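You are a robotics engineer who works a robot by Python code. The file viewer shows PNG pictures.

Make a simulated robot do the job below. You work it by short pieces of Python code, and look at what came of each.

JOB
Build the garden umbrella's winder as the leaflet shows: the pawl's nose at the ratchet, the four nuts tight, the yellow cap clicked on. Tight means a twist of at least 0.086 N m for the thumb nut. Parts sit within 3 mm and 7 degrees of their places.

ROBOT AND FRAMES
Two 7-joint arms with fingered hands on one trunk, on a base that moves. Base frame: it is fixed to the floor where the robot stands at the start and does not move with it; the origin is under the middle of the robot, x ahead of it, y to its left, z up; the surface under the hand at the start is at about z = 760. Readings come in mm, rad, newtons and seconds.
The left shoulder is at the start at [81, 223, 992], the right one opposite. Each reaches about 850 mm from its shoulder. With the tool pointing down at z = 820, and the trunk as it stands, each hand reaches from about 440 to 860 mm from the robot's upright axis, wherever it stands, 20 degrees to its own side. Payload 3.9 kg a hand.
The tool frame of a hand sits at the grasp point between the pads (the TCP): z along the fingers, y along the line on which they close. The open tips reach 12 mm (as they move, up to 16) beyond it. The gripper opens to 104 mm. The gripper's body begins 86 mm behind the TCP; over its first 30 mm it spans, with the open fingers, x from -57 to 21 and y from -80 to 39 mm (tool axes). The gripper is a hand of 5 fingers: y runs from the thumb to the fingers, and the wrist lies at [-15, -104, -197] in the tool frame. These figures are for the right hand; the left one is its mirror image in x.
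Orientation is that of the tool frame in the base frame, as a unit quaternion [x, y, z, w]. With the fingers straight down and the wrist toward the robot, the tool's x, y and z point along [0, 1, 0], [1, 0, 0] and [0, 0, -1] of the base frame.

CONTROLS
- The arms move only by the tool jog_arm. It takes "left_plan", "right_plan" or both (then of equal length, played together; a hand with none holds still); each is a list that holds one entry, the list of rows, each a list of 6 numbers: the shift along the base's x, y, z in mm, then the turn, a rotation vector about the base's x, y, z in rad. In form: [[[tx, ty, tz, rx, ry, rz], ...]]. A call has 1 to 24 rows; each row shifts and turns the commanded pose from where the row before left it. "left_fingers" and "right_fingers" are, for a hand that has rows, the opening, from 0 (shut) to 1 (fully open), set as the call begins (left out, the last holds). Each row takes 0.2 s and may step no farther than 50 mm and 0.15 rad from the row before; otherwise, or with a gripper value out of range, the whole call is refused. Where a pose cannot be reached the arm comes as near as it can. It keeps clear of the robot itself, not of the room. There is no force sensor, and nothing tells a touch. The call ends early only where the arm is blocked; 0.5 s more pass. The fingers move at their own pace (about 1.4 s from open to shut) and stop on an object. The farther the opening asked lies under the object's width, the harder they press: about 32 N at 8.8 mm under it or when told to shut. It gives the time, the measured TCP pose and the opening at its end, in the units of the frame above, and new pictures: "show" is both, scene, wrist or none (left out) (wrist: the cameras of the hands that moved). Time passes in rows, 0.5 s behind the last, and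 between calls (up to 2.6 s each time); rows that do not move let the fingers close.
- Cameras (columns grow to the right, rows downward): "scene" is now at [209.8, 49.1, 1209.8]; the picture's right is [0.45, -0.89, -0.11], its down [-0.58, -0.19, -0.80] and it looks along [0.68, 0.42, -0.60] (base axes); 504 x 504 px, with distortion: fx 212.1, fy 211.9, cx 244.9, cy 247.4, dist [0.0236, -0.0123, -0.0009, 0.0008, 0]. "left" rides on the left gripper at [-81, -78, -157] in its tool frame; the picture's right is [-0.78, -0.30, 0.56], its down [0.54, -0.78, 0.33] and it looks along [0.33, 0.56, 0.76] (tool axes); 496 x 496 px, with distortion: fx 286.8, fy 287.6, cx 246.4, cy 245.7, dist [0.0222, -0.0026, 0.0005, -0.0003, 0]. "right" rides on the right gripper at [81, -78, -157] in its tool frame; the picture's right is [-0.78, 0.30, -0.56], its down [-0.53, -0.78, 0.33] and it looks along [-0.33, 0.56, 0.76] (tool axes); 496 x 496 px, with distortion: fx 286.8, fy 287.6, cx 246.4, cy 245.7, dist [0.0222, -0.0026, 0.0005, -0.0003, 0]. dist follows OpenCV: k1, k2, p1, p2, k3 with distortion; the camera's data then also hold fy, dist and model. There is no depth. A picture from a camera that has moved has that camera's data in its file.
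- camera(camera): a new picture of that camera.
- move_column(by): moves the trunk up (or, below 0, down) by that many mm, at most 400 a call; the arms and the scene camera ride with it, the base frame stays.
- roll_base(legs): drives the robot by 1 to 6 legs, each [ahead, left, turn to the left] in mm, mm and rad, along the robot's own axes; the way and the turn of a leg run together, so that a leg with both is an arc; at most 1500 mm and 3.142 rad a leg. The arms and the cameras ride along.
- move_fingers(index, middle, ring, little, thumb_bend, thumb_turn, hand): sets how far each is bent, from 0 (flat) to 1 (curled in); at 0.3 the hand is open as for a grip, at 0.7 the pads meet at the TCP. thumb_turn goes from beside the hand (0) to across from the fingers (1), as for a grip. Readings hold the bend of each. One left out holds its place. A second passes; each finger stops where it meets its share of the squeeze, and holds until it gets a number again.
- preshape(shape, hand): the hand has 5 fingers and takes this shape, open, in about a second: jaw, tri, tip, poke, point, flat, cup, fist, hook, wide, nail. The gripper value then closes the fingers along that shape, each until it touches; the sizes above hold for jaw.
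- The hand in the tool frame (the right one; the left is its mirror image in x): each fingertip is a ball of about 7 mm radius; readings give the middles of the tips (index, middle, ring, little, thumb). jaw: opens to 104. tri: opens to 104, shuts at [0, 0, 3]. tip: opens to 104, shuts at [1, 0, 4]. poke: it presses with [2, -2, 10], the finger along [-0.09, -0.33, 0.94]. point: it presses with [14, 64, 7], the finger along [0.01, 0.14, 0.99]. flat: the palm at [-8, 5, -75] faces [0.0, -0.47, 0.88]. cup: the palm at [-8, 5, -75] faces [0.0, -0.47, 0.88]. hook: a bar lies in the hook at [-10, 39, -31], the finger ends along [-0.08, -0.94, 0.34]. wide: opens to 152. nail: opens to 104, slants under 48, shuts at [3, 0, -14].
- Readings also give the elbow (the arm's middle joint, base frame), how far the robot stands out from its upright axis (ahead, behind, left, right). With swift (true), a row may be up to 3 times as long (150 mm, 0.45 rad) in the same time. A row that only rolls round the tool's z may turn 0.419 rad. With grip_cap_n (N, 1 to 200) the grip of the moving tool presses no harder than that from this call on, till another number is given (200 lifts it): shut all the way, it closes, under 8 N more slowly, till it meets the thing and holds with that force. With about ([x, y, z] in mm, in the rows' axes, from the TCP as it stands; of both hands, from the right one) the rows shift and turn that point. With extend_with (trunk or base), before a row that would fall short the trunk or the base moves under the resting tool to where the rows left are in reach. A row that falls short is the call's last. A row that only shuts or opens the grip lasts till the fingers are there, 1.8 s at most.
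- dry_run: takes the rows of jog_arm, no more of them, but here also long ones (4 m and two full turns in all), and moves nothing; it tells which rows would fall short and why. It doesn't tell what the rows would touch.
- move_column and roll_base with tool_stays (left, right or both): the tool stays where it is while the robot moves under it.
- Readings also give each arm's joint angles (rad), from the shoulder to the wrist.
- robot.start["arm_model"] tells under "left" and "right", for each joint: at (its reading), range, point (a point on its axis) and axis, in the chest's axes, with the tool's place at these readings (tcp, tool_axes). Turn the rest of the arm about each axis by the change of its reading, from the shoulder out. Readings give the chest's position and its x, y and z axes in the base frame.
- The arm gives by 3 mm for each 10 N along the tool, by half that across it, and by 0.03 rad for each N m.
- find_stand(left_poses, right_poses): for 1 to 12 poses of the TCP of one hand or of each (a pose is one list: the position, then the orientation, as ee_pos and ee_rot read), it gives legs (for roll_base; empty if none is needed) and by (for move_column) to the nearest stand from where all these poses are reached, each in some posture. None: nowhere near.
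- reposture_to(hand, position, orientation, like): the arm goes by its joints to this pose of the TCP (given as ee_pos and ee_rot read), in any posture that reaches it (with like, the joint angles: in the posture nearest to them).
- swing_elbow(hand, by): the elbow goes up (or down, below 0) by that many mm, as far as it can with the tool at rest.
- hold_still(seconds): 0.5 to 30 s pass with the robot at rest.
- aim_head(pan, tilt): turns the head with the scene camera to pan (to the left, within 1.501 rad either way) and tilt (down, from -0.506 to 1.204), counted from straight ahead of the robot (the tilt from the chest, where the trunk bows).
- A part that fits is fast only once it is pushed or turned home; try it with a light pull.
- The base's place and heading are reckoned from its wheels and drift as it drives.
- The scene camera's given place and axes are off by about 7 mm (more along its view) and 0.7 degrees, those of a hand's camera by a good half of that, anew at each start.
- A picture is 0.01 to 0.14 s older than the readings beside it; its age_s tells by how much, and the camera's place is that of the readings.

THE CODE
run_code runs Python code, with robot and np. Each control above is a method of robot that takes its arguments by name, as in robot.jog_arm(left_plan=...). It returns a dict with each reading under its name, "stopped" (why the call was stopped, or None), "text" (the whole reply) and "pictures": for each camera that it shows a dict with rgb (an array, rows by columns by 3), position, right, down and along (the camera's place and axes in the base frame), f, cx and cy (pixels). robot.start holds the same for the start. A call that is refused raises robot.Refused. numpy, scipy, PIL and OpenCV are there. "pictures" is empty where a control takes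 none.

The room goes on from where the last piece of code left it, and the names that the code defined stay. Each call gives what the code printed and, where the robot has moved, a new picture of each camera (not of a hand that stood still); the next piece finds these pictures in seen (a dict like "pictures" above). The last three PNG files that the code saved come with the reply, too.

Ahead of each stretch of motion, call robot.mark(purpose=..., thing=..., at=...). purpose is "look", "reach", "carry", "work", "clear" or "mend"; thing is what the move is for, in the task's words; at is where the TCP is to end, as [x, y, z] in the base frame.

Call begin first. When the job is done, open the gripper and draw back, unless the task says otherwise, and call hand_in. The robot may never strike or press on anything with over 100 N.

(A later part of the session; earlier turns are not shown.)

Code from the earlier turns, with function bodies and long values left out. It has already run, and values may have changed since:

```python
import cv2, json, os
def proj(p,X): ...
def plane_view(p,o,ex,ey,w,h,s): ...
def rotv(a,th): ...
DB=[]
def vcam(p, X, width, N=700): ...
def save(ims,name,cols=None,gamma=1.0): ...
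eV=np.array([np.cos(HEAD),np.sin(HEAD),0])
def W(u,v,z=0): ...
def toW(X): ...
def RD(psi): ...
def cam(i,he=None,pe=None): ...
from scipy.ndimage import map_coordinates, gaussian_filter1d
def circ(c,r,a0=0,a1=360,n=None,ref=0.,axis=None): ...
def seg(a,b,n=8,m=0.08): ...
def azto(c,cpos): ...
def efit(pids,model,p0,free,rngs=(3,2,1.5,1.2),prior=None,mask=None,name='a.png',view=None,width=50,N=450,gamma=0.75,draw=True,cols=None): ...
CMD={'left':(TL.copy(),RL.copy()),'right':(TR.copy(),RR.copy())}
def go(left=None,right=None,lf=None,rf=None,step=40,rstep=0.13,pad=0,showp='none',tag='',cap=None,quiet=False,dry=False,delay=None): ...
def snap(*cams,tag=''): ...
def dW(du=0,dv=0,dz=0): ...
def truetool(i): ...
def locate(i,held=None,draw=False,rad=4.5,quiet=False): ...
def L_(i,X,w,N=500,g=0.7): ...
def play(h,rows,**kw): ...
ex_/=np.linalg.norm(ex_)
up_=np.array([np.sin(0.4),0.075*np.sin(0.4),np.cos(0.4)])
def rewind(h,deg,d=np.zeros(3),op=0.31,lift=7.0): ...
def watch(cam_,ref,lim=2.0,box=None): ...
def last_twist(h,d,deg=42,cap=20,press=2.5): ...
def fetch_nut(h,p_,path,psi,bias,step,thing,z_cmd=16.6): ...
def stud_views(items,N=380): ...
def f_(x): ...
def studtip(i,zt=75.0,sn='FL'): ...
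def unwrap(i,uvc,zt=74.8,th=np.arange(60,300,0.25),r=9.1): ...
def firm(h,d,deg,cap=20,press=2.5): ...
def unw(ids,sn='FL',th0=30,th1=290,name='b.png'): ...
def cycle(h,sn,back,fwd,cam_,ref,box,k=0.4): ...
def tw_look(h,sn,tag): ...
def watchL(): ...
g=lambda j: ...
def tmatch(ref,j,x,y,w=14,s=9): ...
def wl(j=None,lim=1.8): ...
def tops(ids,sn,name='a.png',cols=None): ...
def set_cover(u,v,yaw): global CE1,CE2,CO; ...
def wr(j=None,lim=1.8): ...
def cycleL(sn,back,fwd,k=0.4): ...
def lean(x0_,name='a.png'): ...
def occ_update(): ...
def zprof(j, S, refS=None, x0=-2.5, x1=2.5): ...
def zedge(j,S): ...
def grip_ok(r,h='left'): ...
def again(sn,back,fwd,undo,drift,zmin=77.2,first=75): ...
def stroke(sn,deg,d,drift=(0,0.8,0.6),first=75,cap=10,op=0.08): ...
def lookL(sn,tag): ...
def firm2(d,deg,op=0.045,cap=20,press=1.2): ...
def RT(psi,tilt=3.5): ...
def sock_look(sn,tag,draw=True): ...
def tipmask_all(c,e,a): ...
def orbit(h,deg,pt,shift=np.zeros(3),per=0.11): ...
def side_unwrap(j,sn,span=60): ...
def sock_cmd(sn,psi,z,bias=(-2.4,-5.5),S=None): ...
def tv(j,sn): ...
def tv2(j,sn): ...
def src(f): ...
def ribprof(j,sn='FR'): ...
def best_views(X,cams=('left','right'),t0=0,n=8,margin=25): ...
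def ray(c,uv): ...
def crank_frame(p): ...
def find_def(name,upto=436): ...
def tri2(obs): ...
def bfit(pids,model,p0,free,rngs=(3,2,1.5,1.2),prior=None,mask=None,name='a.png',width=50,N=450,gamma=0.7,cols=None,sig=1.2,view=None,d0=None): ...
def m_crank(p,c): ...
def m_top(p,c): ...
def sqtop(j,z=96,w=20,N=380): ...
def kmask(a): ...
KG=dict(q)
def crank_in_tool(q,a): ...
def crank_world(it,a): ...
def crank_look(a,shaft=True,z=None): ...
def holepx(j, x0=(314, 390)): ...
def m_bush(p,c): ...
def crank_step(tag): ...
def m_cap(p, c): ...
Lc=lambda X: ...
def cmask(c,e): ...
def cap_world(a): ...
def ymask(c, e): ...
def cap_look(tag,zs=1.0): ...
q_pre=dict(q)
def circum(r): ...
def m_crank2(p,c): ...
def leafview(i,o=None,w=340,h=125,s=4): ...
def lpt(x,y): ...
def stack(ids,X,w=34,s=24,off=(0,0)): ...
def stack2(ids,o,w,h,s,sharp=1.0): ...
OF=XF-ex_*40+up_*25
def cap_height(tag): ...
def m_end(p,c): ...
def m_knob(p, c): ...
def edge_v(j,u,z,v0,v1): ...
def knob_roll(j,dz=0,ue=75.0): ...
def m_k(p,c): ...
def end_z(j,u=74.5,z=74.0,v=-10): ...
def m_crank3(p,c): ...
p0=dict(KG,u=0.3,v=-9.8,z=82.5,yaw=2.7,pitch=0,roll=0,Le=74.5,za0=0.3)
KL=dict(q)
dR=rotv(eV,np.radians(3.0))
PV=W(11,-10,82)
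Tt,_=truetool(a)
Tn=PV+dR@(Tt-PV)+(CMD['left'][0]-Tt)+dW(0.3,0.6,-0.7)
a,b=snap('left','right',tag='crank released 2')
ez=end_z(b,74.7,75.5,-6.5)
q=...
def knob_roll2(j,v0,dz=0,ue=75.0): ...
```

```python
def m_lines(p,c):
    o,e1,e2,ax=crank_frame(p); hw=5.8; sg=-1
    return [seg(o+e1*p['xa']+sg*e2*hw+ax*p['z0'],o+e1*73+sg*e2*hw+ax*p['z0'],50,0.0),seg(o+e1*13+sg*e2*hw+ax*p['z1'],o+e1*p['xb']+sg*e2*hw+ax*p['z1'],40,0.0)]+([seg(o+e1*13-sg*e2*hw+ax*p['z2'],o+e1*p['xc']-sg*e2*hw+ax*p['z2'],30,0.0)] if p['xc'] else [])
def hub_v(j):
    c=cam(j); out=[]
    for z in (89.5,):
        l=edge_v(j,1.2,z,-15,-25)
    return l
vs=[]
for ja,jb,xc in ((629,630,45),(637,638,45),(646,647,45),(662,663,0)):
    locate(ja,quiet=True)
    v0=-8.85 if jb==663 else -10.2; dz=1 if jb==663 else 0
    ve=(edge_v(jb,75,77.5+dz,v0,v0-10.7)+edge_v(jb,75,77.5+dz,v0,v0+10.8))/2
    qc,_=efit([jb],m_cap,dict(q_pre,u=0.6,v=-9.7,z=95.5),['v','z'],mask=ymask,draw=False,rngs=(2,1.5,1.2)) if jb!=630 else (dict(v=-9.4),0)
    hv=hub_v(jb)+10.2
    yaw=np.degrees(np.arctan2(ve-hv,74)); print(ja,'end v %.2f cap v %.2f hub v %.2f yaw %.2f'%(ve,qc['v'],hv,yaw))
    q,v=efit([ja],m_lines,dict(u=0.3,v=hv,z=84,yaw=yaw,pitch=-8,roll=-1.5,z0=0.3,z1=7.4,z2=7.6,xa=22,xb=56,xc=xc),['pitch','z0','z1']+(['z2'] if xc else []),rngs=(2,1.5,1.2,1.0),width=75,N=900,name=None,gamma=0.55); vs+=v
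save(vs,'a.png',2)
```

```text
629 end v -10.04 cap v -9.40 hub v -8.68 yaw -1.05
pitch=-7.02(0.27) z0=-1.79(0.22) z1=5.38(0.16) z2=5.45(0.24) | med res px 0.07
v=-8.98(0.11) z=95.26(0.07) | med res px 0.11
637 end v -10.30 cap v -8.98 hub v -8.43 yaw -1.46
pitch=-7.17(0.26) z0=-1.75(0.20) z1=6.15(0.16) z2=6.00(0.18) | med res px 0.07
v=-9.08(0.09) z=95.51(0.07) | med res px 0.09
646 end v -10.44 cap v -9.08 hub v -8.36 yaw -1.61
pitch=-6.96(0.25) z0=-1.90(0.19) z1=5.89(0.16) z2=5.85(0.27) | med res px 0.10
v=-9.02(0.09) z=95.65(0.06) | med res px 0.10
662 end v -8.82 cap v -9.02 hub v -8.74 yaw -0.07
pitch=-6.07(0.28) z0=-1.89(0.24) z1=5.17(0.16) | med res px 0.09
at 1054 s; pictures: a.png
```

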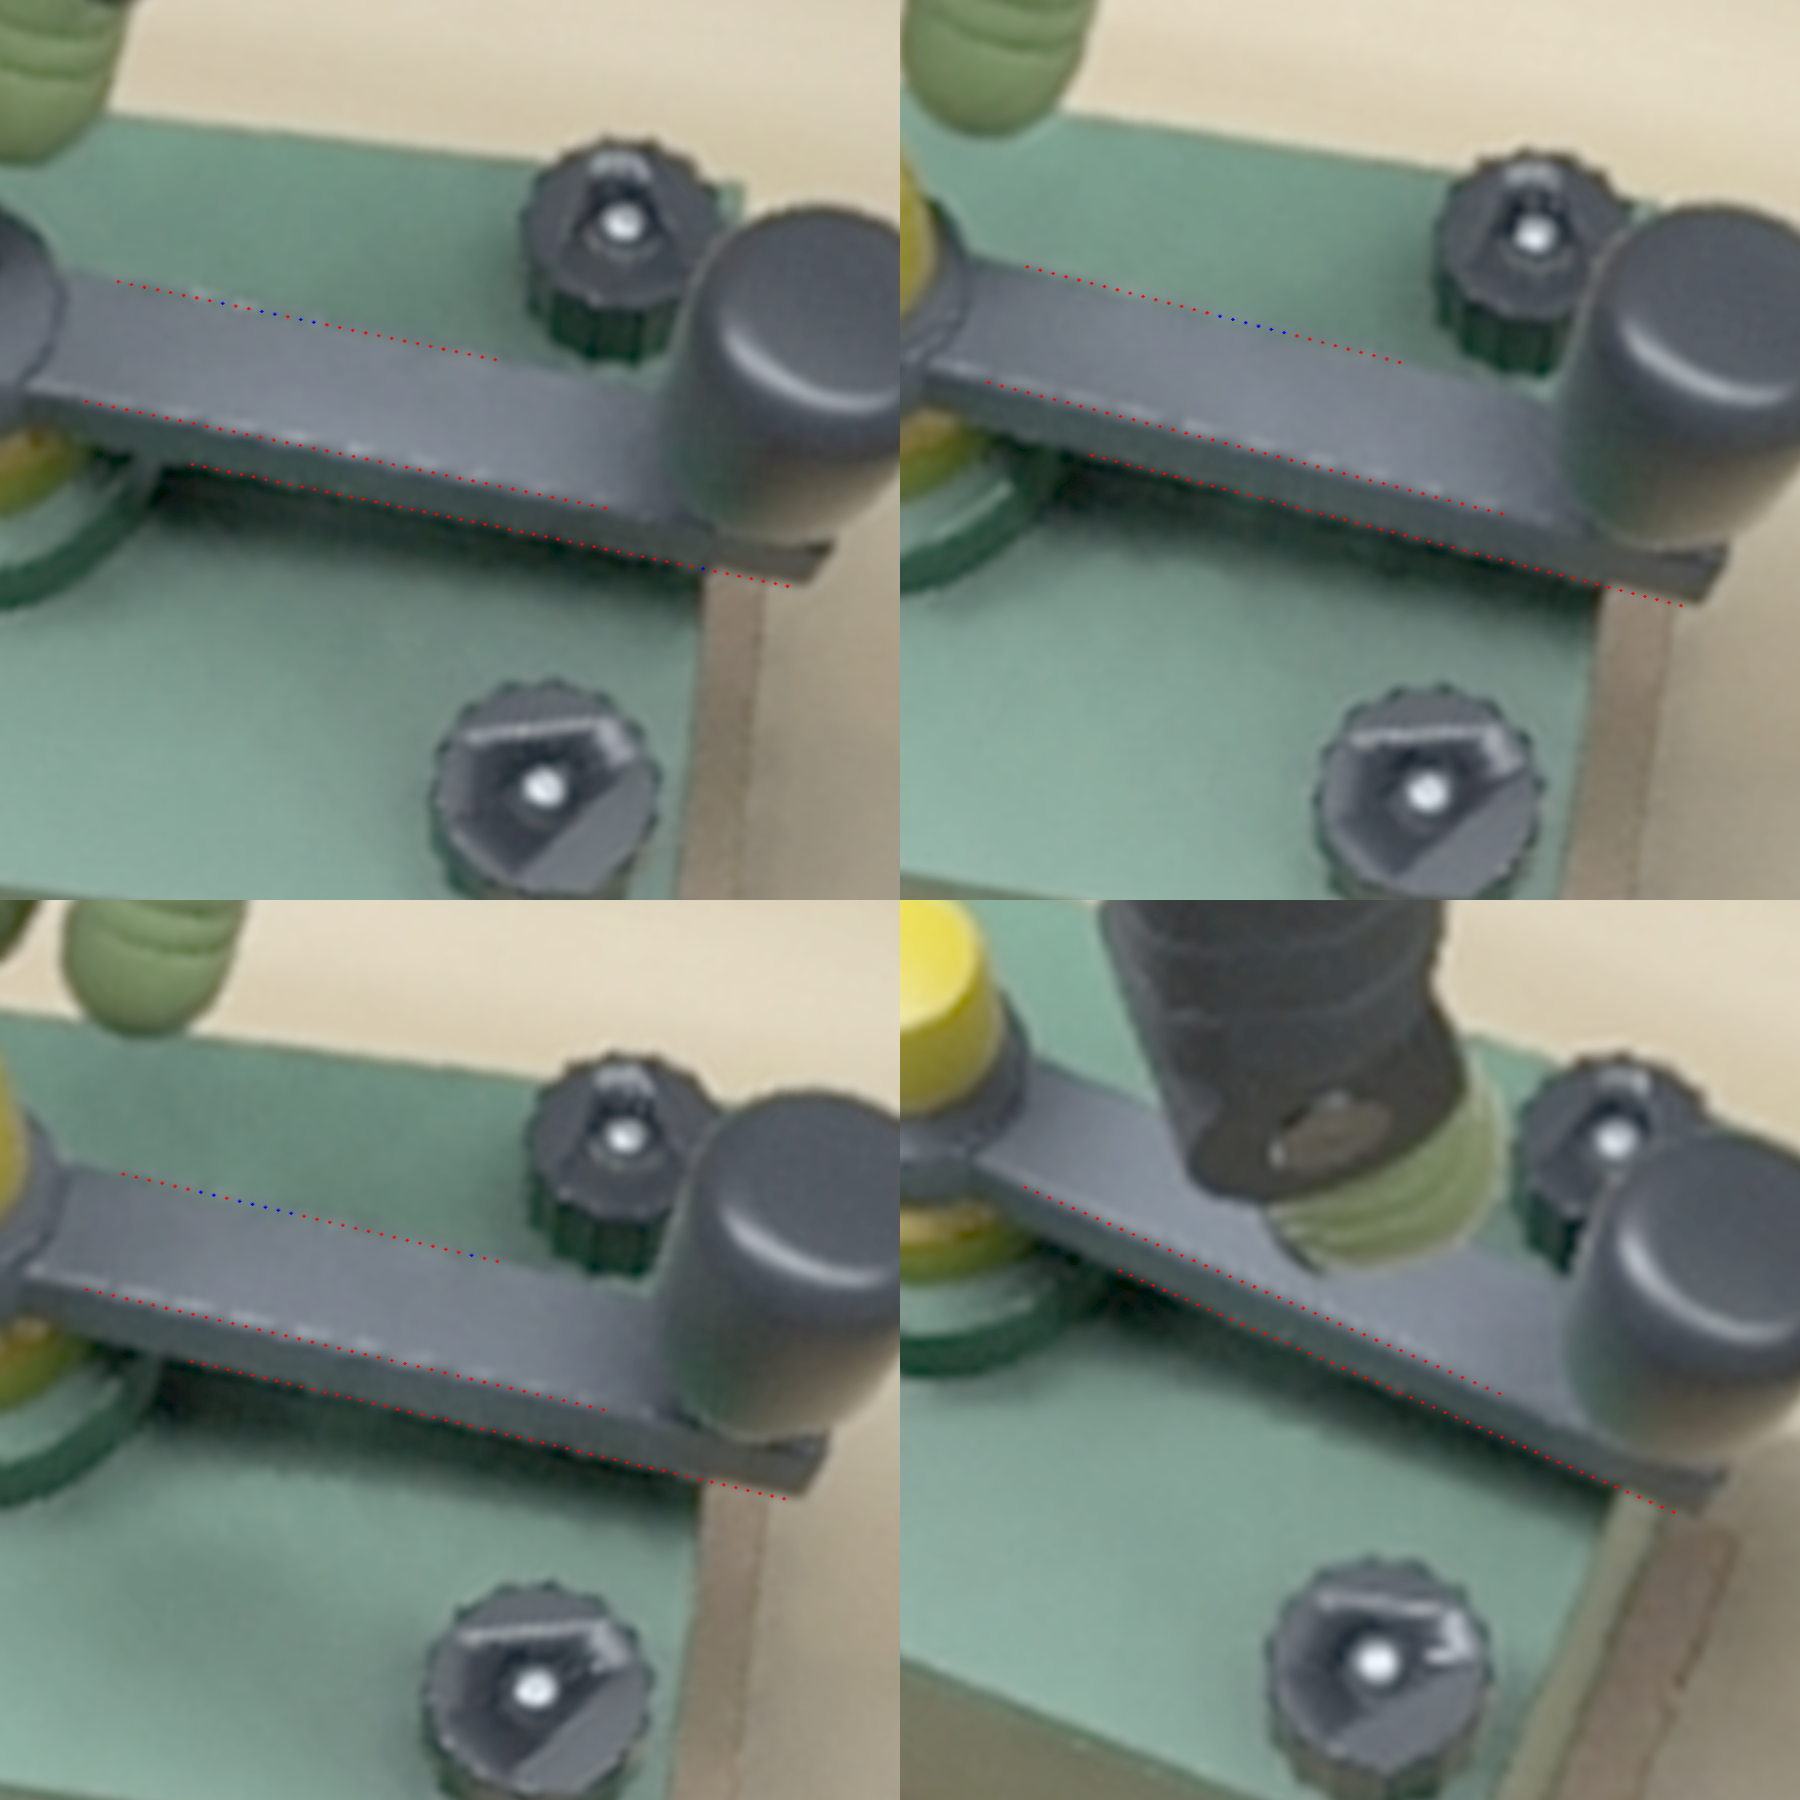

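```python
BI=dW(-3.8,-5.5,-3.8); Te=W(-50,-185,105)
pts=[(W(55,-60,150)-BI,RD(-30)),(Te-BI,RD(0))]
go(left=pts,step=32,rstep=0.12,dry=True)
```

```text
8 rows every row is in reach
left fingertips at the last pose, as now bent (base frame): [[419.0, 302.0, 869.0], [417.0, 319.0, 868.0], [380.0, 331.0, 929.0], [378.0, 343.0, 936.0], [361.0, 303.0, 871.0]]
at 1054 s; pictures: scene
```

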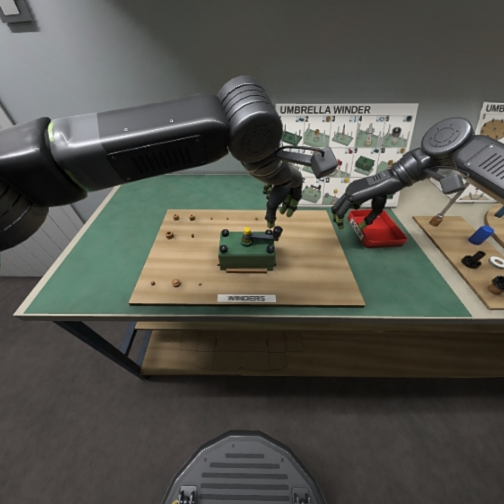

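```python
robot.mark(purpose='clear',thing='winder',at=[float(x) for x in Te])
r=go(left=pts,step=32,rstep=0.12,lf=0.7)
a,b=snap('left','right',tag='drawn back'); locate(a); locate(b); wr(b,lim=3)
ez=end_z(b,74.7,74.5,-8.8); print('end z',ez); knob_roll2(b,-8.85,ez-72.8)
v=L_(a,W(10,-9.5,62),160,1000,0.6); save([v],'a.png')
```

```text
left t 1056.0 W [ -50.9 -186.3  104.4] psi -0.3 tilt 0.6 w 74.9 q [2.272, 0.503, -1.656, 2.374, 1.326, -1.566, 1.878] stopped None
   err(meas-cmd) uvz [-4.7 -6.8 -4.4] rot mrad [-5. 10. -6.] tips [[-9.7, 42.7, 4.0], [8.5, 43.0, 4.7], [0.5, -45.2, 2.7]]
pic 664 left drawn back
pic 665 right drawn back
locate 664 left [ 1.8  2.4 -0.1  0.8 -0.6 -0.4] n 140 score 0.78 med px 0.09
locate 665 right [ 0.   2.6 -0.7 -1.8  3.1 -4.7] n 136 score 0.63 med px 0.19
  winder px [-0.5  0. ] [-1.    0.25] [-0.25  0.  ] ref [0.   0.75]
end z 73.47
665 t 1056.0 end v -9.12 w 12.7 knob v -8.13 roll -2.4
at 1056 s; pictures: scene, left, a.png
```

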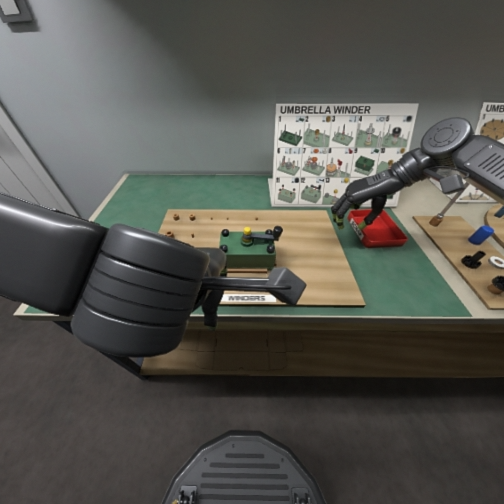

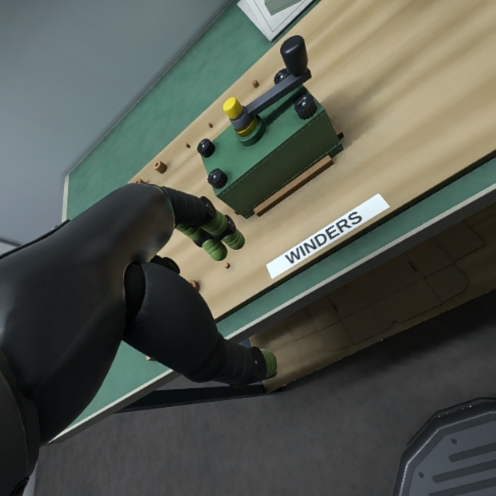

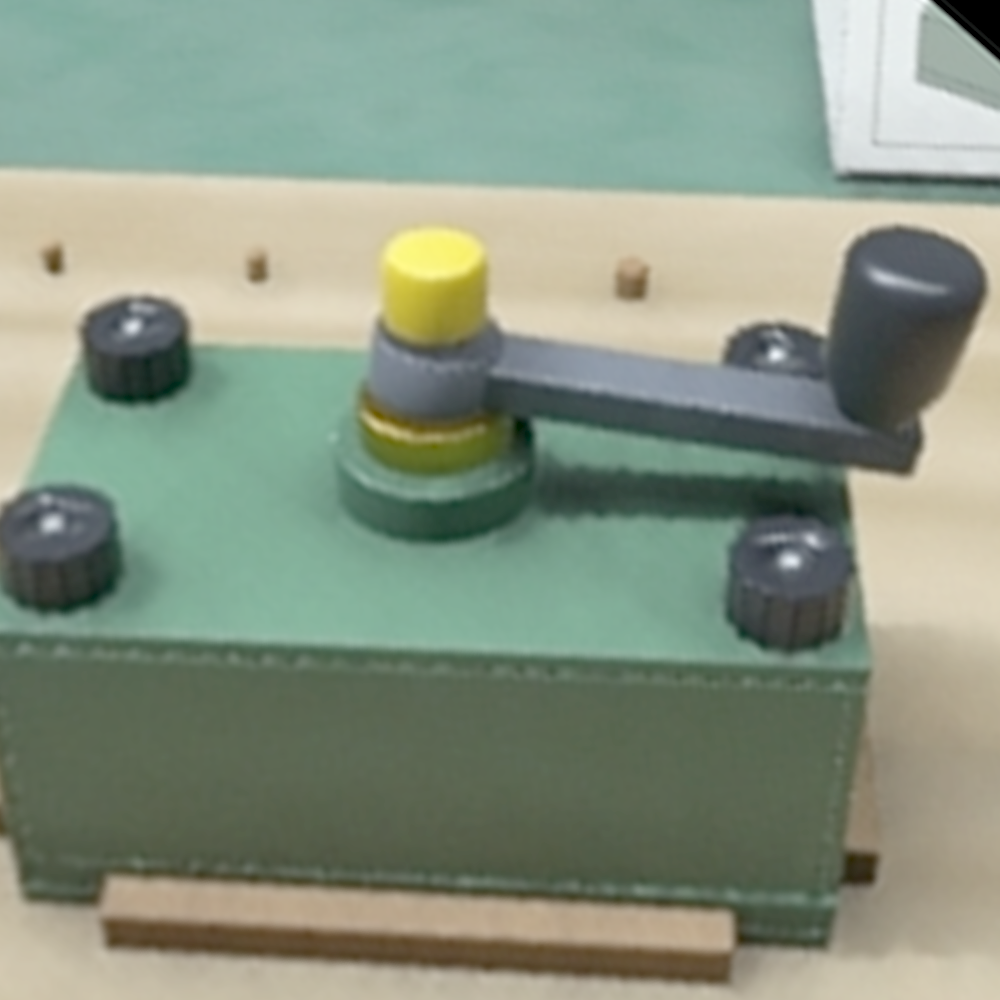

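```python
aS,bS=a,b
vs=[]
for yaw in (0.0,0.8):
    q,v=efit([aS],m_lines,dict(u=0.3,v=-9.3,z=83.3,yaw=yaw,pitch=-7,roll=-1.5,z0=0,z1=7.2,z2=7.5,xa=18,xb=56,xc=42),['pitch','z0','z1','z2'],rngs=(2,1.5,1.2,1.0),width=95,N=900,name=None,gamma=0.55); vs+=v
# joint line fit with the steep view of the same state: gives yaw as well
def m_lines2(p,c):
    s='a' if c['id']==aS else 'b'
    return m_lines(dict(p,z0=p['z0'+s],z1=p['z1'+s],z2=p['z2'],xc=42 if s=='a' else 0,xa=18 if s=='a' else 22),c)
q,v=efit([aS,662],m_lines2,dict(u=0.3,v=-9.3,z=83.3,yaw=0.4,pitch=-7,roll=-1.5,z0a=0,z1a=7.2,z2=7.5,z0b=-0.5,z1b=6.8,xb=56),['yaw','pitch','z0a','z1a','z2','z0b','z1b'],rngs=(2,1.5,1.2,1.0),draw=False)
q,v2=efit([aS,bS],m_crank3,dict(KL,u=0.3,v=-9.5,z=83.5,pitch=-7.3,yaw=0.5,roll=-1.5,x1=55),['u','v','z','yaw','pitch','roll','Le','zk'],rngs=(2,1.5,1.2,1.0),width=95,N=900,gamma=0.55,name=None)
qc,_=efit([aS,bS],m_cap,dict(q_pre),['u','v','z','tu','tv'],mask=ymask,draw=False,rngs=(2,1.5,1.2))
save([vs[0],v2[0]],'a.png')
```

```text
pitch=-7.72(0.11) z0=0.67(0.10) z1=7.28(0.08) z2=8.01(0.07) | med res px 0.00
pitch=-8.25(0.11) z0=0.63(0.10) z1=7.26(0.08) z2=8.01(0.07) | med res px 0.00
yaw=1.08(0.22) pitch=-8.45(0.22) z0a=0.63(0.10) z1a=7.25(0.08) z2=8.02(0.08) z0b=-0.12(0.24) z1b=6.89(0.17) | med res px 0.06
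u=0.57(0.37) v=-5.93(2.01) z=81.33(1.41) yaw=-2.03(1.58) pitch=-6.17(1.11) roll=0.73(0.61) Le=74.23(0.44) zk=36.24(0.15) | med res px 0.10
u=-0.05(0.12) v=-9.00(0.15) z=95.66(0.07) tu=1.84(0.64) tv=-0.42(0.51) | med res px 0.10
at 1056 s; pictures: a.png
```

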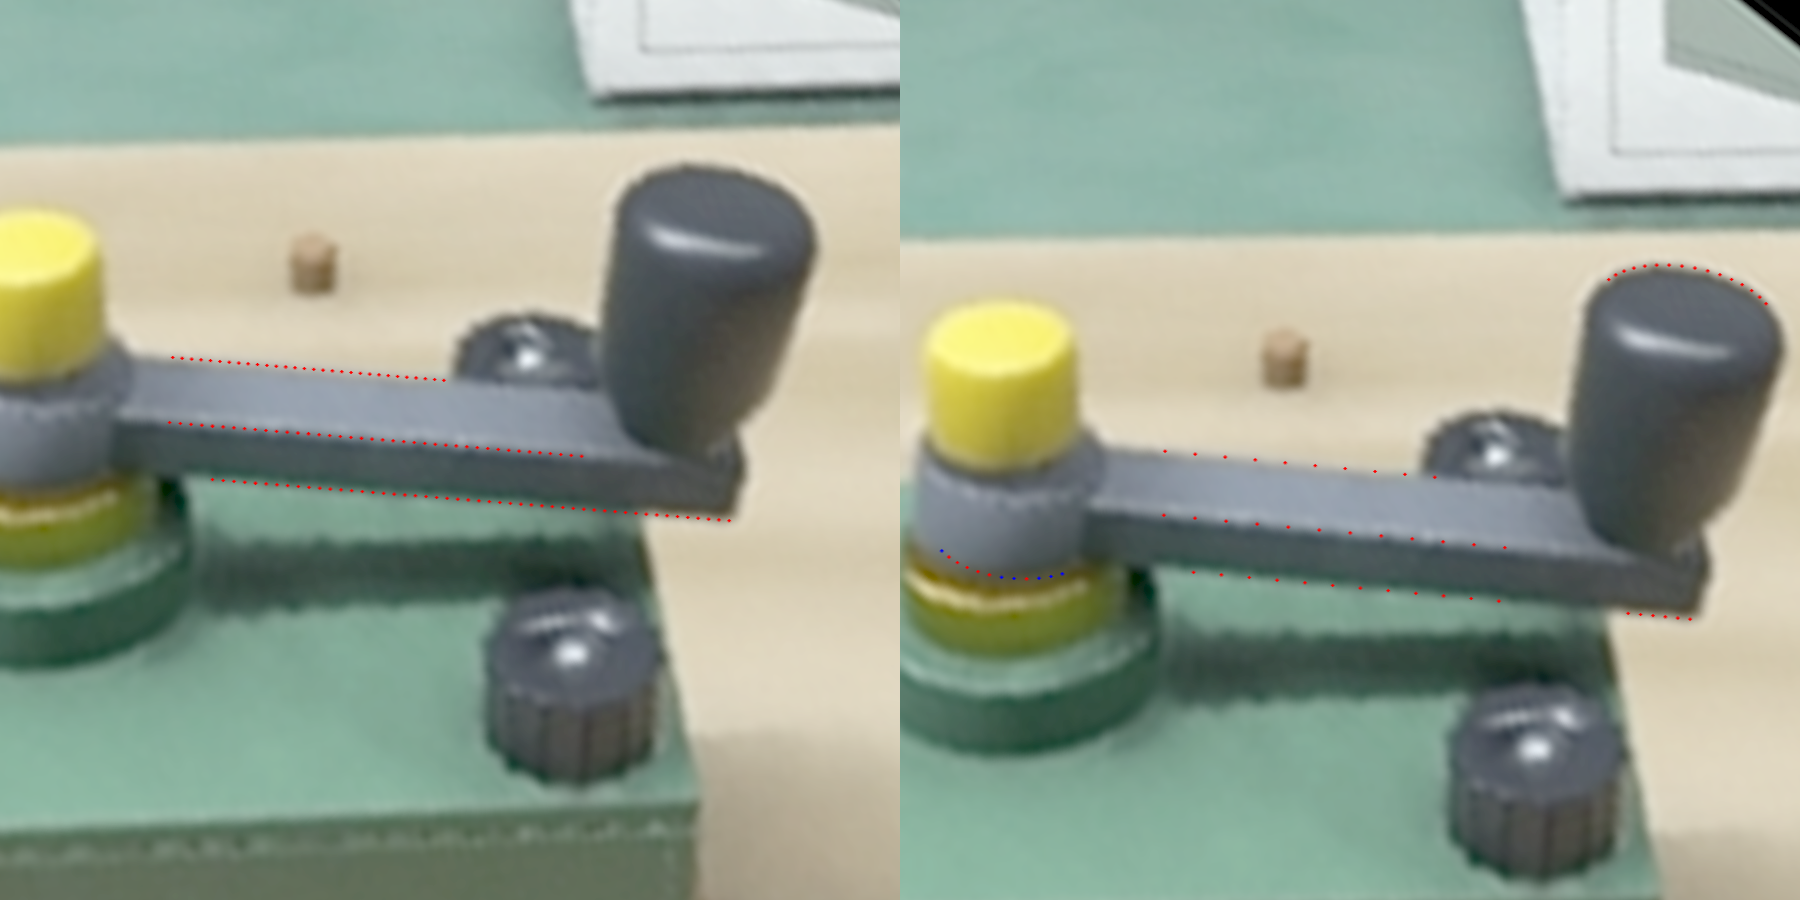

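```python
def leaf_cands(X,n=40):
    out=[]
    for p in DB:
        c=cam(p['id']); d=X-c['position']
        if d@c['along']<30: continue
        uv=proj(c,X[None])[0]
        if uv.min()<10 or uv.max()>486 or np.degrees(np.arccos(d@c['along']/np.linalg.norm(d)))>52: continue
        s=np.linalg.norm(proj(c,(X+up_)[None])[0]-uv); s2=np.linalg.norm(proj(c,(X+ex_)[None])[0]-uv)
        im=plane_view(c,X-ex_*14+up_*14,ex_,-up_,28,28,1.5).astype(float); g=((im[...,1]>im[...,0]+6)&(im[...,1]>70)).mean()
        if g>0.2: out.append((round(float(np.sqrt(s*s2)),2),p['id']))
    return sorted(out,reverse=True)[:n]
for nm,X in (('a.png',lpt(128,272)),('b.png',lpt(128-285,272+8)),('c.png',lpt(930,60))):
    out=leaf_cands(X,24); print(out); ims=[]
    for s,i in out:
        im=plane_view(cam(i),X-ex_*25+up_*25,ex_,-up_,50,50,4.8).copy(); cv2.putText(im,str(i),(3,18),0,0.6,(255,0,0),2); ims.append(im)
    if ims: save(ims,nm,8)
```

```text
[(1.26, 577), (1.26, 15), (1.26, 13), (1.26, 11), (1.24, 146), (1.23, 144), (1.11, 240), (1.11, 238), (1.11, 236), (1.11, 234), (1.11, 232), (1.1, 249), (1.1, 244), (1.1, 242), (1.09, 247), (1.08, 142), (1.07, 154), (1.07, 152), (1.07, 150), (1.07, 148), (1.07, 111), (1.07, 109), (1.07, 92), (1.07, 89)]
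[(1.62, 21), (1.62, 19), (1.45, 144), (1.44, 17), (1.38, 273), (1.24, 142), (1.17, 589), (1.16, 591), (1.12, 355), (1.12, 15), (1.12, 13), (1.12, 11), (1.09, 474), (1.08, 362), (1.04, 394), (1.04, 351), (1.04, 29), (1.03, 585), (1.03, 577), (1.03, 40), (1.03, 27), (1.02, 540), (1.02, 396), (1.02, 25)]
[(1.0, 144), (0.9, 142), (0.65, 583), (0.63, 482), (0.61, 542), (0.6, 484), (0.6, 478), (0.59, 466), (0.57, 468), (0.57, 224), (0.57, 222), (0.57, 69), (0.56, 220), (0.56, 204), (0.56, 75), (0.56, 73), (0.56, 71), (0.55, 218), (0.54, 216), (0.54, 214), (0.54, 173), (0.53, 67), (0.52, 387), (0.52, 330)]
at 1056 s; pictures: a.png, b.png, c.png
```

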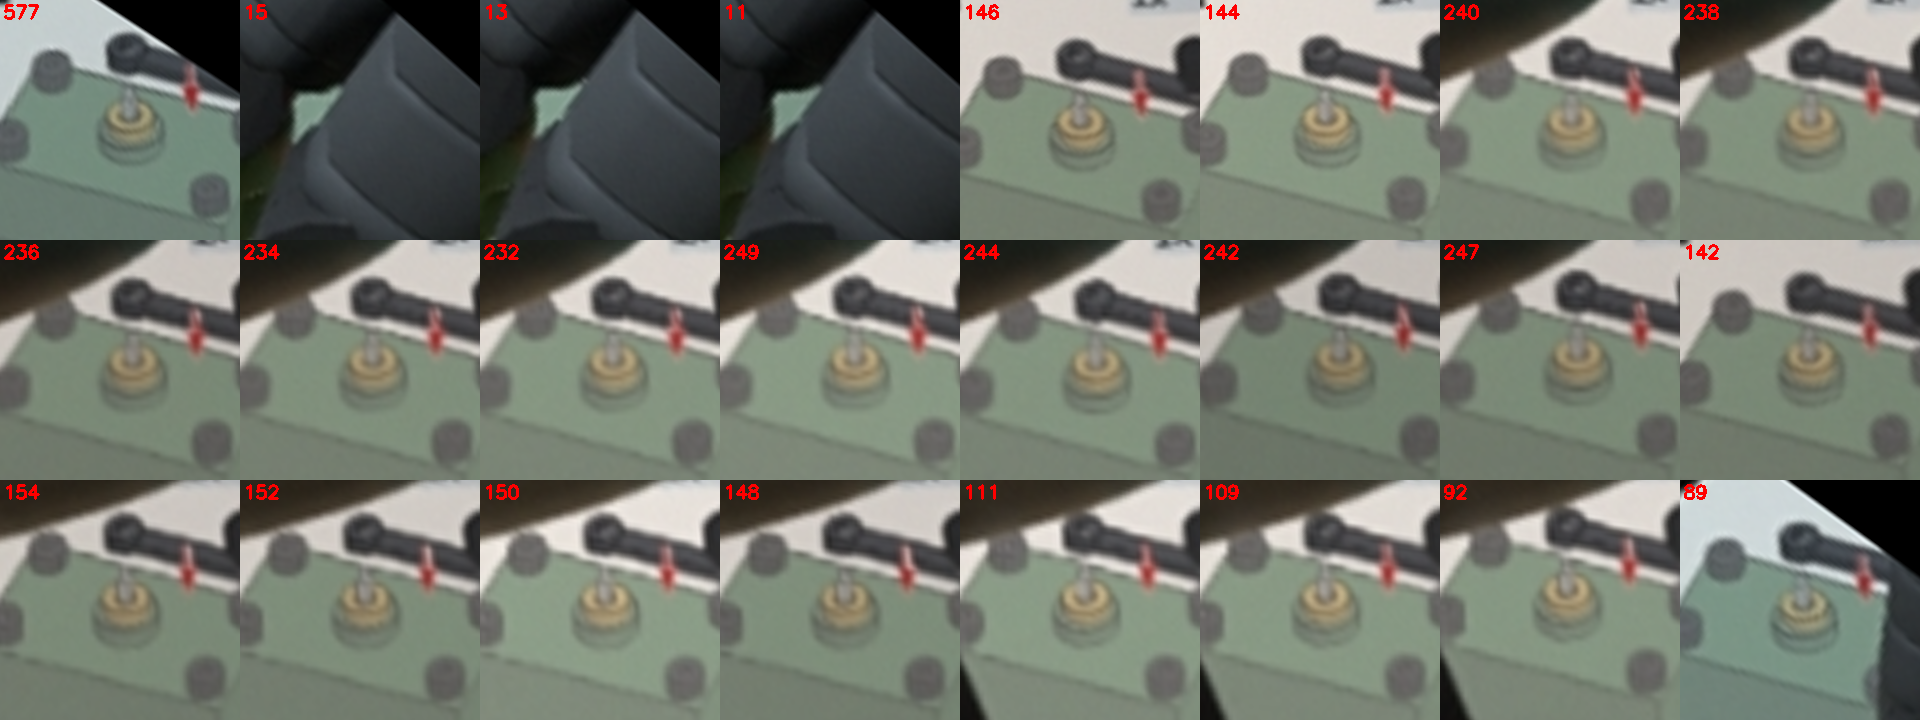

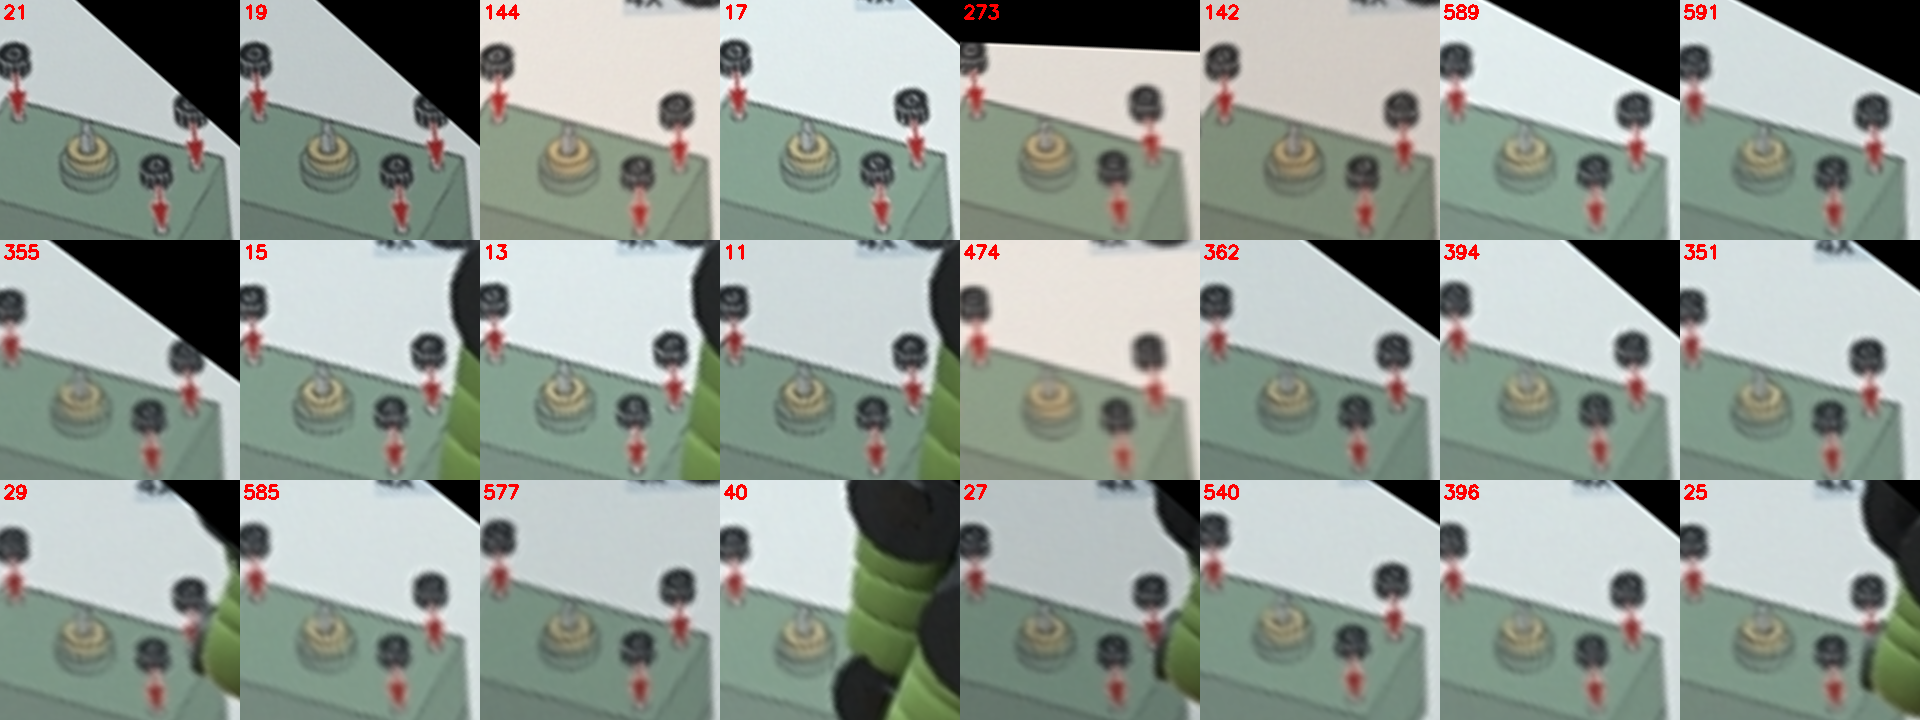

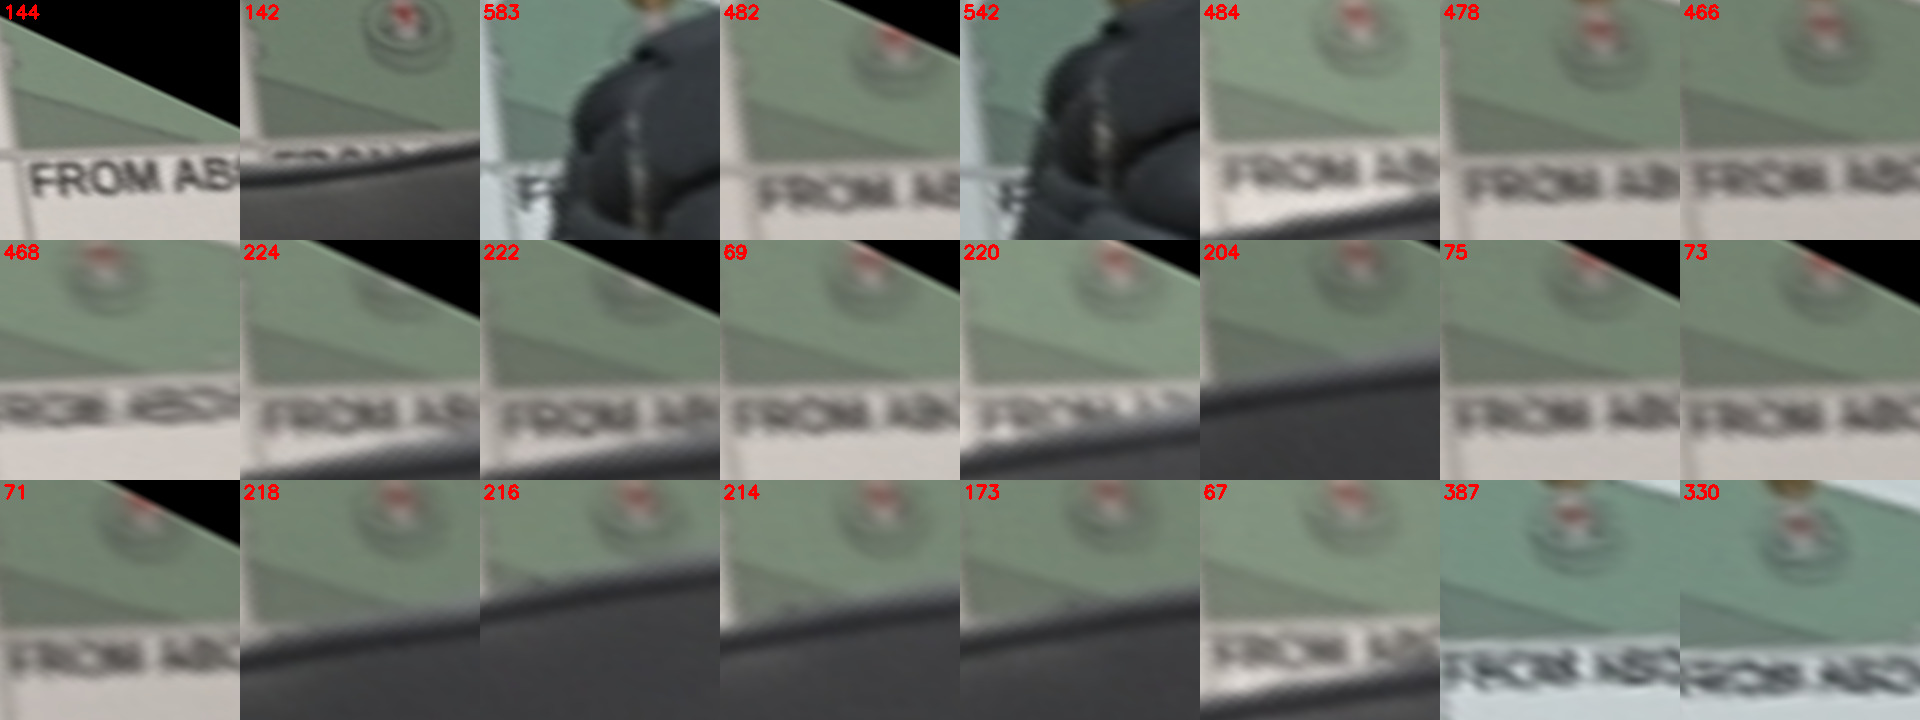

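```python
X11=lpt(128-285,272+8)
O11=X11-ex_*38+up_*14
def gam(im,g=0.7): return (255*(im/255.)**g).astype(np.uint8)
save([gam(plane_view(cam(17),O11,ex_,-up_,72,66,20))],'a.png')
save([gam(plane_view(cam(j),X11-ex_*19+up_*5,ex_,-up_,24,24,26)) for j in (21,19,17,144,142,589)],'b.png',3)
```

```text
at 1056 s; pictures: a.png, b.png
```

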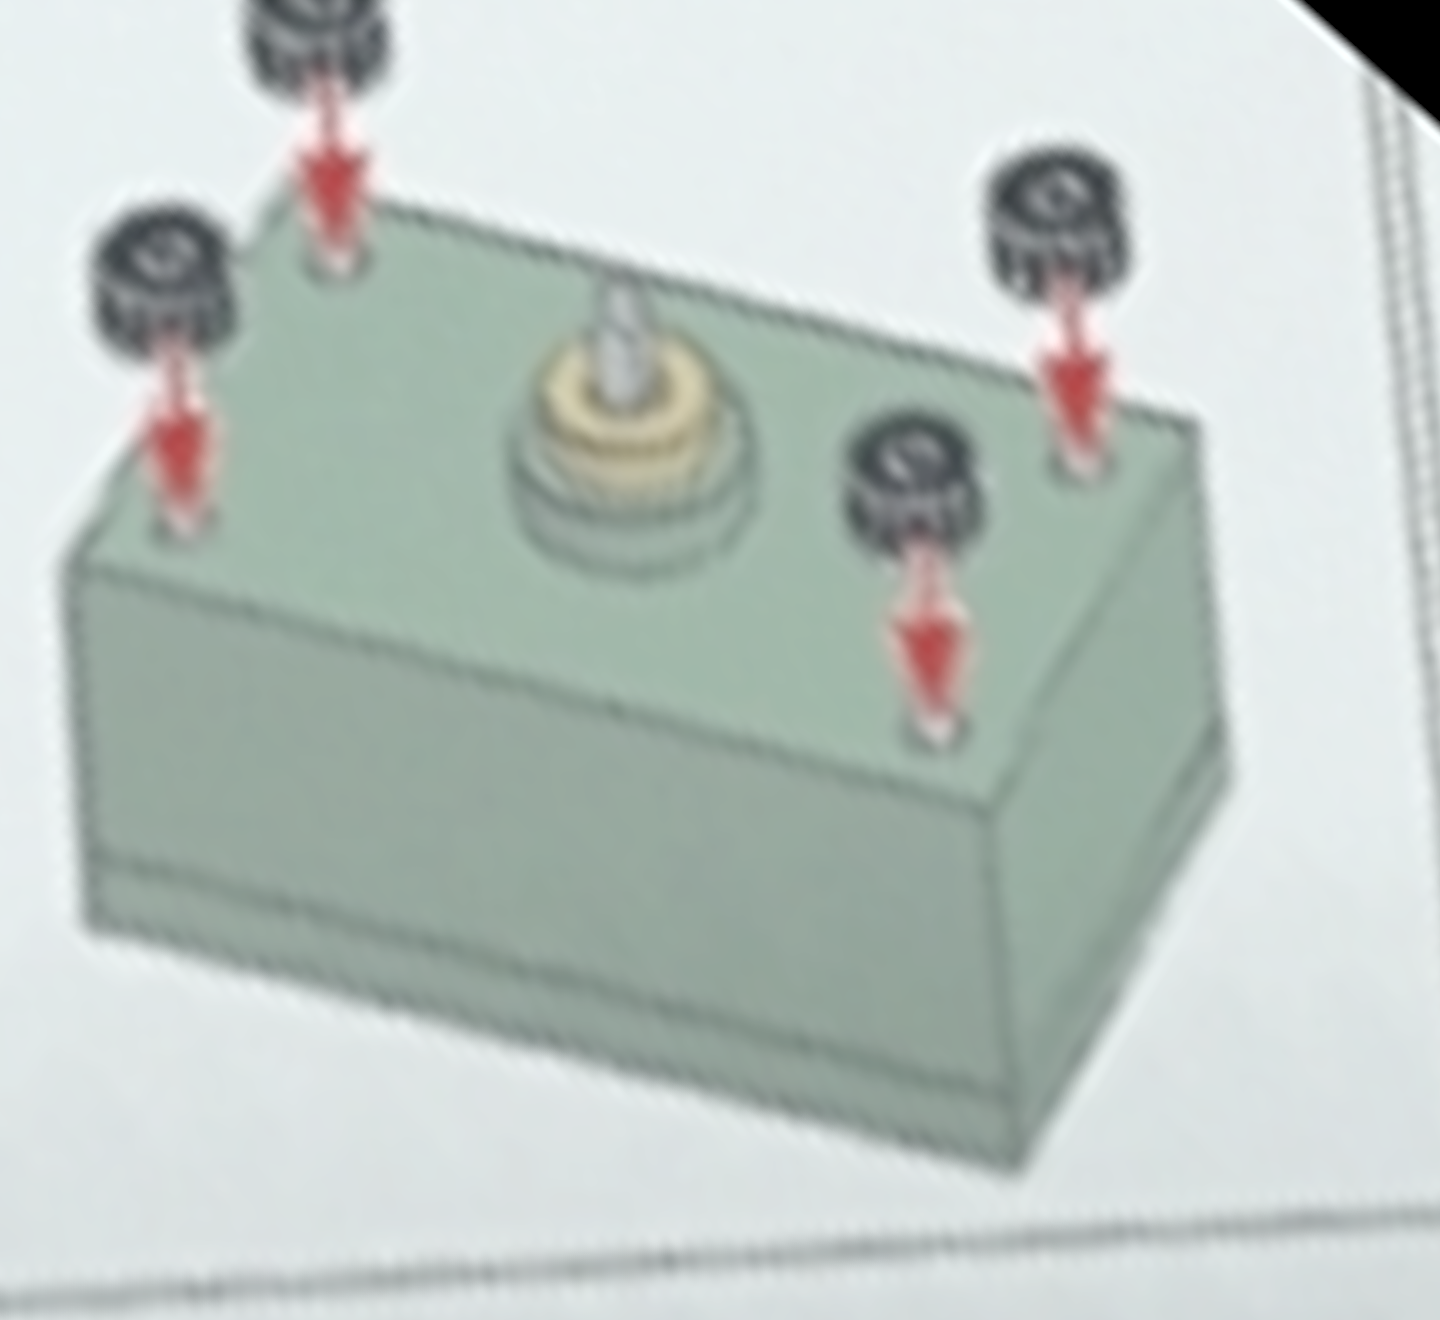

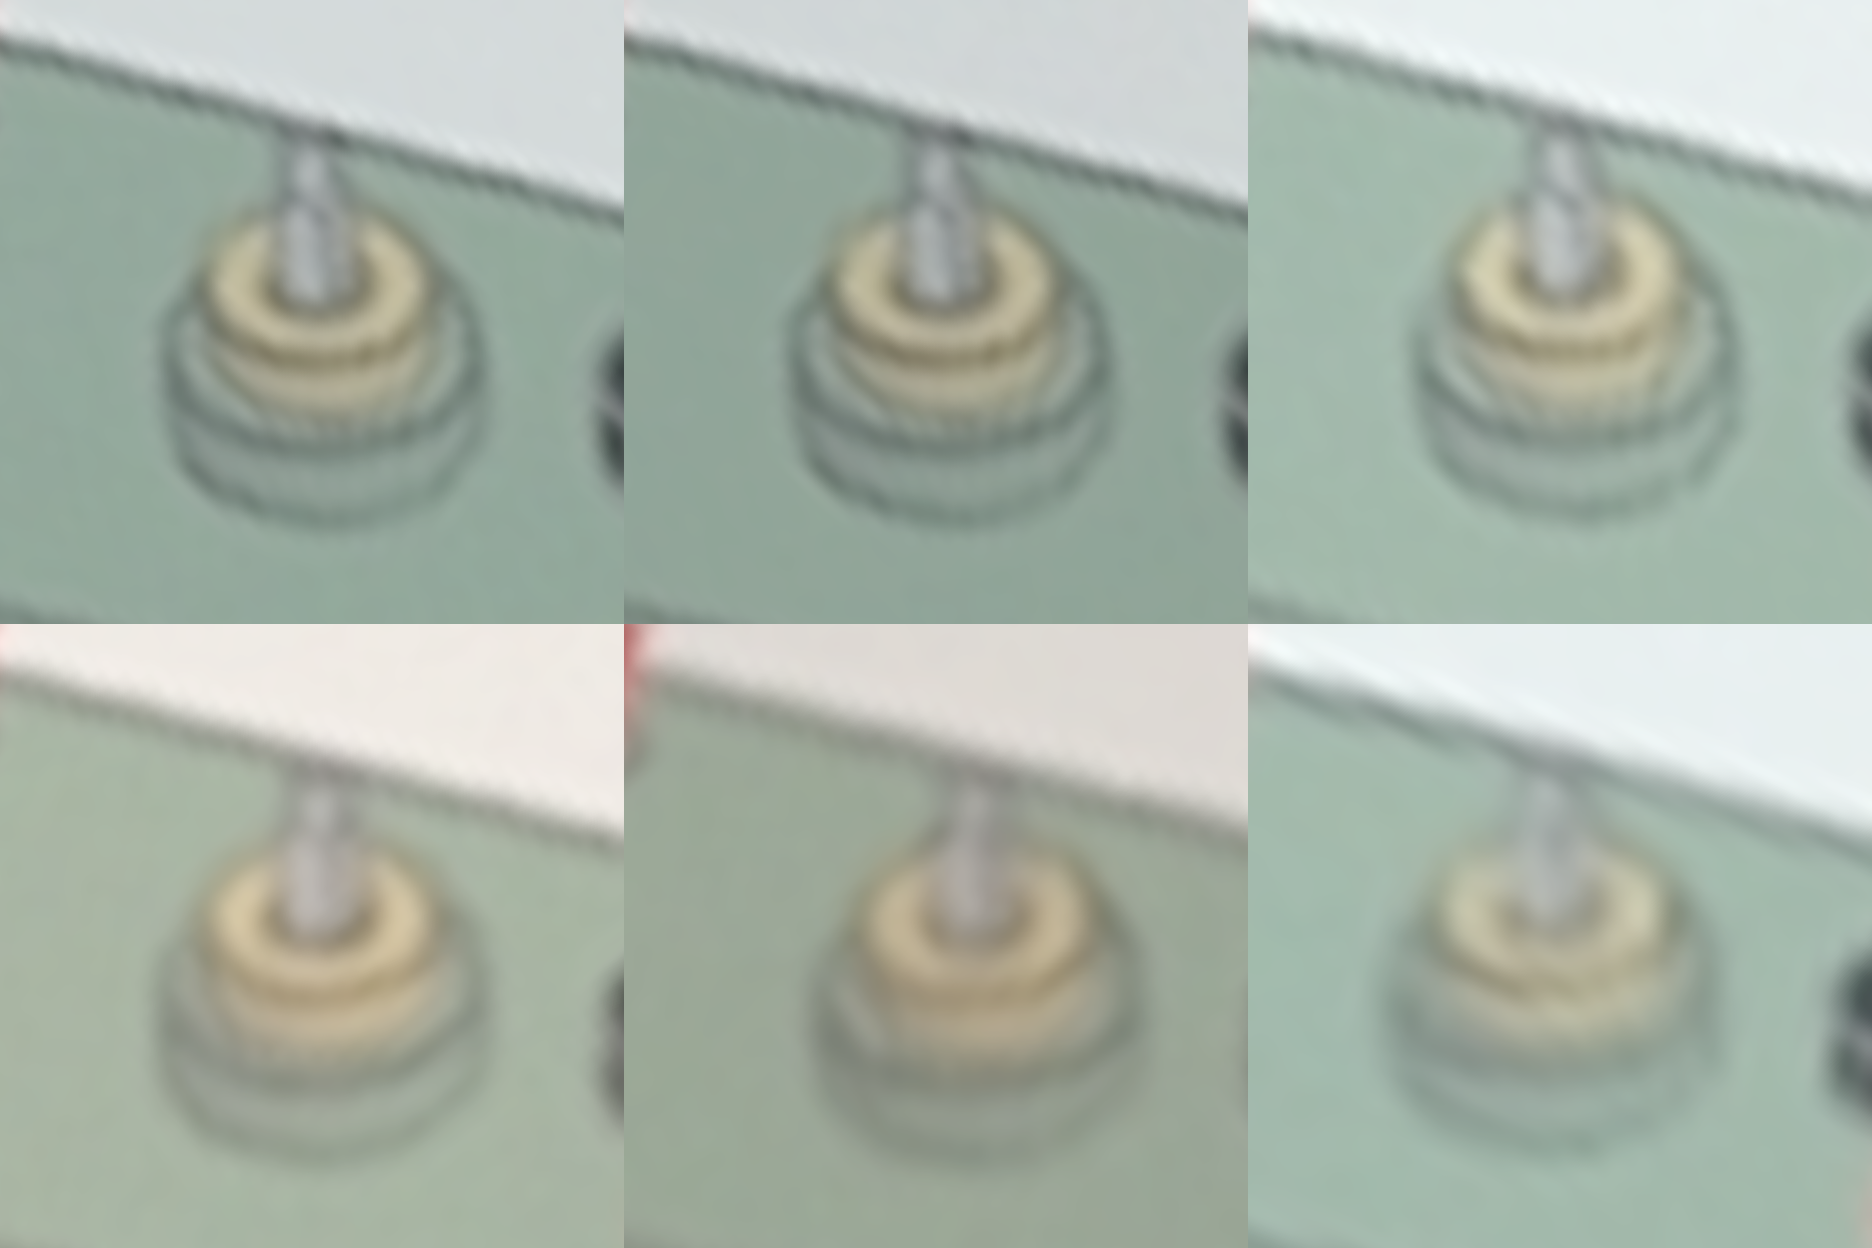

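```python
def prof(im,p0,p1,hw,n=None):
    p0=np.array(p0,float); p1=np.array(p1,float); n=int(abs(p1[1]-p0[1]))+1; P=p0+(p1-p0)*np.linspace(0,1,n)[:,None]; out=0
    for d in np.linspace(-hw,hw,5): out=out+np.stack([map_coordinates(im[...,k].astype(float),[P[:,1],P[:,0]+d],order=1) for k in range(3)],-1)/5
    return P[:,1],out
def minima(y,pr,thr=2,s=2):
    from scipy.signal import find_peaks
    g=gaussian_filter1d(pr.mean(1),s); k,pp=find_peaks(-g,prominence=thr); return [(int(y[i]),round(float(p))) for i,p in zip(k,pp['prominences'])]
def linefit(im,x0,y0,x1,y1,xs,r=14):
    ys=[]
    for x in xs:
        yc=y0+(y1-y0)*(x-x0)/(x1-x0); yy=np.arange(int(yc-r),int(yc+r)); g=gaussian_filter1d(im[yy,int(x)].astype(float).mean(1),2.5,mode='nearest'); ys.append(yy[g.argmin()])
    return np.polyfit(xs,ys,1)
I11=gam(plane_view(cam(17),O11,ex_,-up_,72,66,20))
A=linefit(I11,292,183,1197,425,np.r_[400:570:5,680:1000:5]); B=linefit(I11,66,562,988,808,np.r_[450:850:5])
print('step 11: back',np.polyval(A,616),'front',np.polyval(B,655)); y,pr=prof(I11,(614,250),(692,1120),8); print(minima(y,pr))
SF0=stack2([28,30,32,35,37,39,41,52,26,22,20,18,16],OF,70,80,15,sharp=0.5)
A=linefit(SF0,500,240,785,320,np.r_[510:605:4,748:775:3]); B=linefit(SF0,195,542,820,712,np.r_[450:800:5])
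print('final: back',np.polyval(A,673),'front',np.polyval(B,708)); y,pr=prof(SF0,(666,200),(740,1020),6); print(minima(y,pr,1.5))
yl=(pr[:,0]+pr[:,1])/2-pr[:,2]; g=np.gradient(gaussian_filter1d(yl,3)); 
from scipy.signal import find_peaks
print('yellow edges',[(int(y[i]),round(g[i],1)) for i in find_peaks(np.abs(g),height=0.8)[0]])
im=SF0.copy(); cv2.line(im,(666,200),(740,1020),(255,0,0),1); 
real=gam(vcam(cam(aS),W(0.5,-9.5,82),75,1000)['rgb'])
save([cv2.resize(im[150:750,420:1020],(1000,1000),interpolation=cv2.INTER_CUBIC),real],'a.png')
```

```text
step 11: back 272.84482480991954 front 722.8415963431784
[(276, 45), (333, 20), (409, 36), (450, 31), (516, 34), (572, 21), (662, 3), (722, 15), (1012, 92), (1072, 13)]
final: back 300.9352542043562 front 692.7633662846647
[(242, 5), (303, 21), (374, 3), (436, 34), (508, 24), (548, 4), (692, 6), (938, 75), (976, 7)]
yellow edges [(241, np.float64(2.5)), (249, np.float64(2.5)), (308, np.float64(-1.4)), (344, np.float64(-1.7)), (355, np.float64(-2.0)), (366, np.float64(-2.0)), (434, np.float64(1.2)), (442, np.float64(1.1)), (486, np.float64(-1.0))]
at 1056 s; pictures: a.png
```

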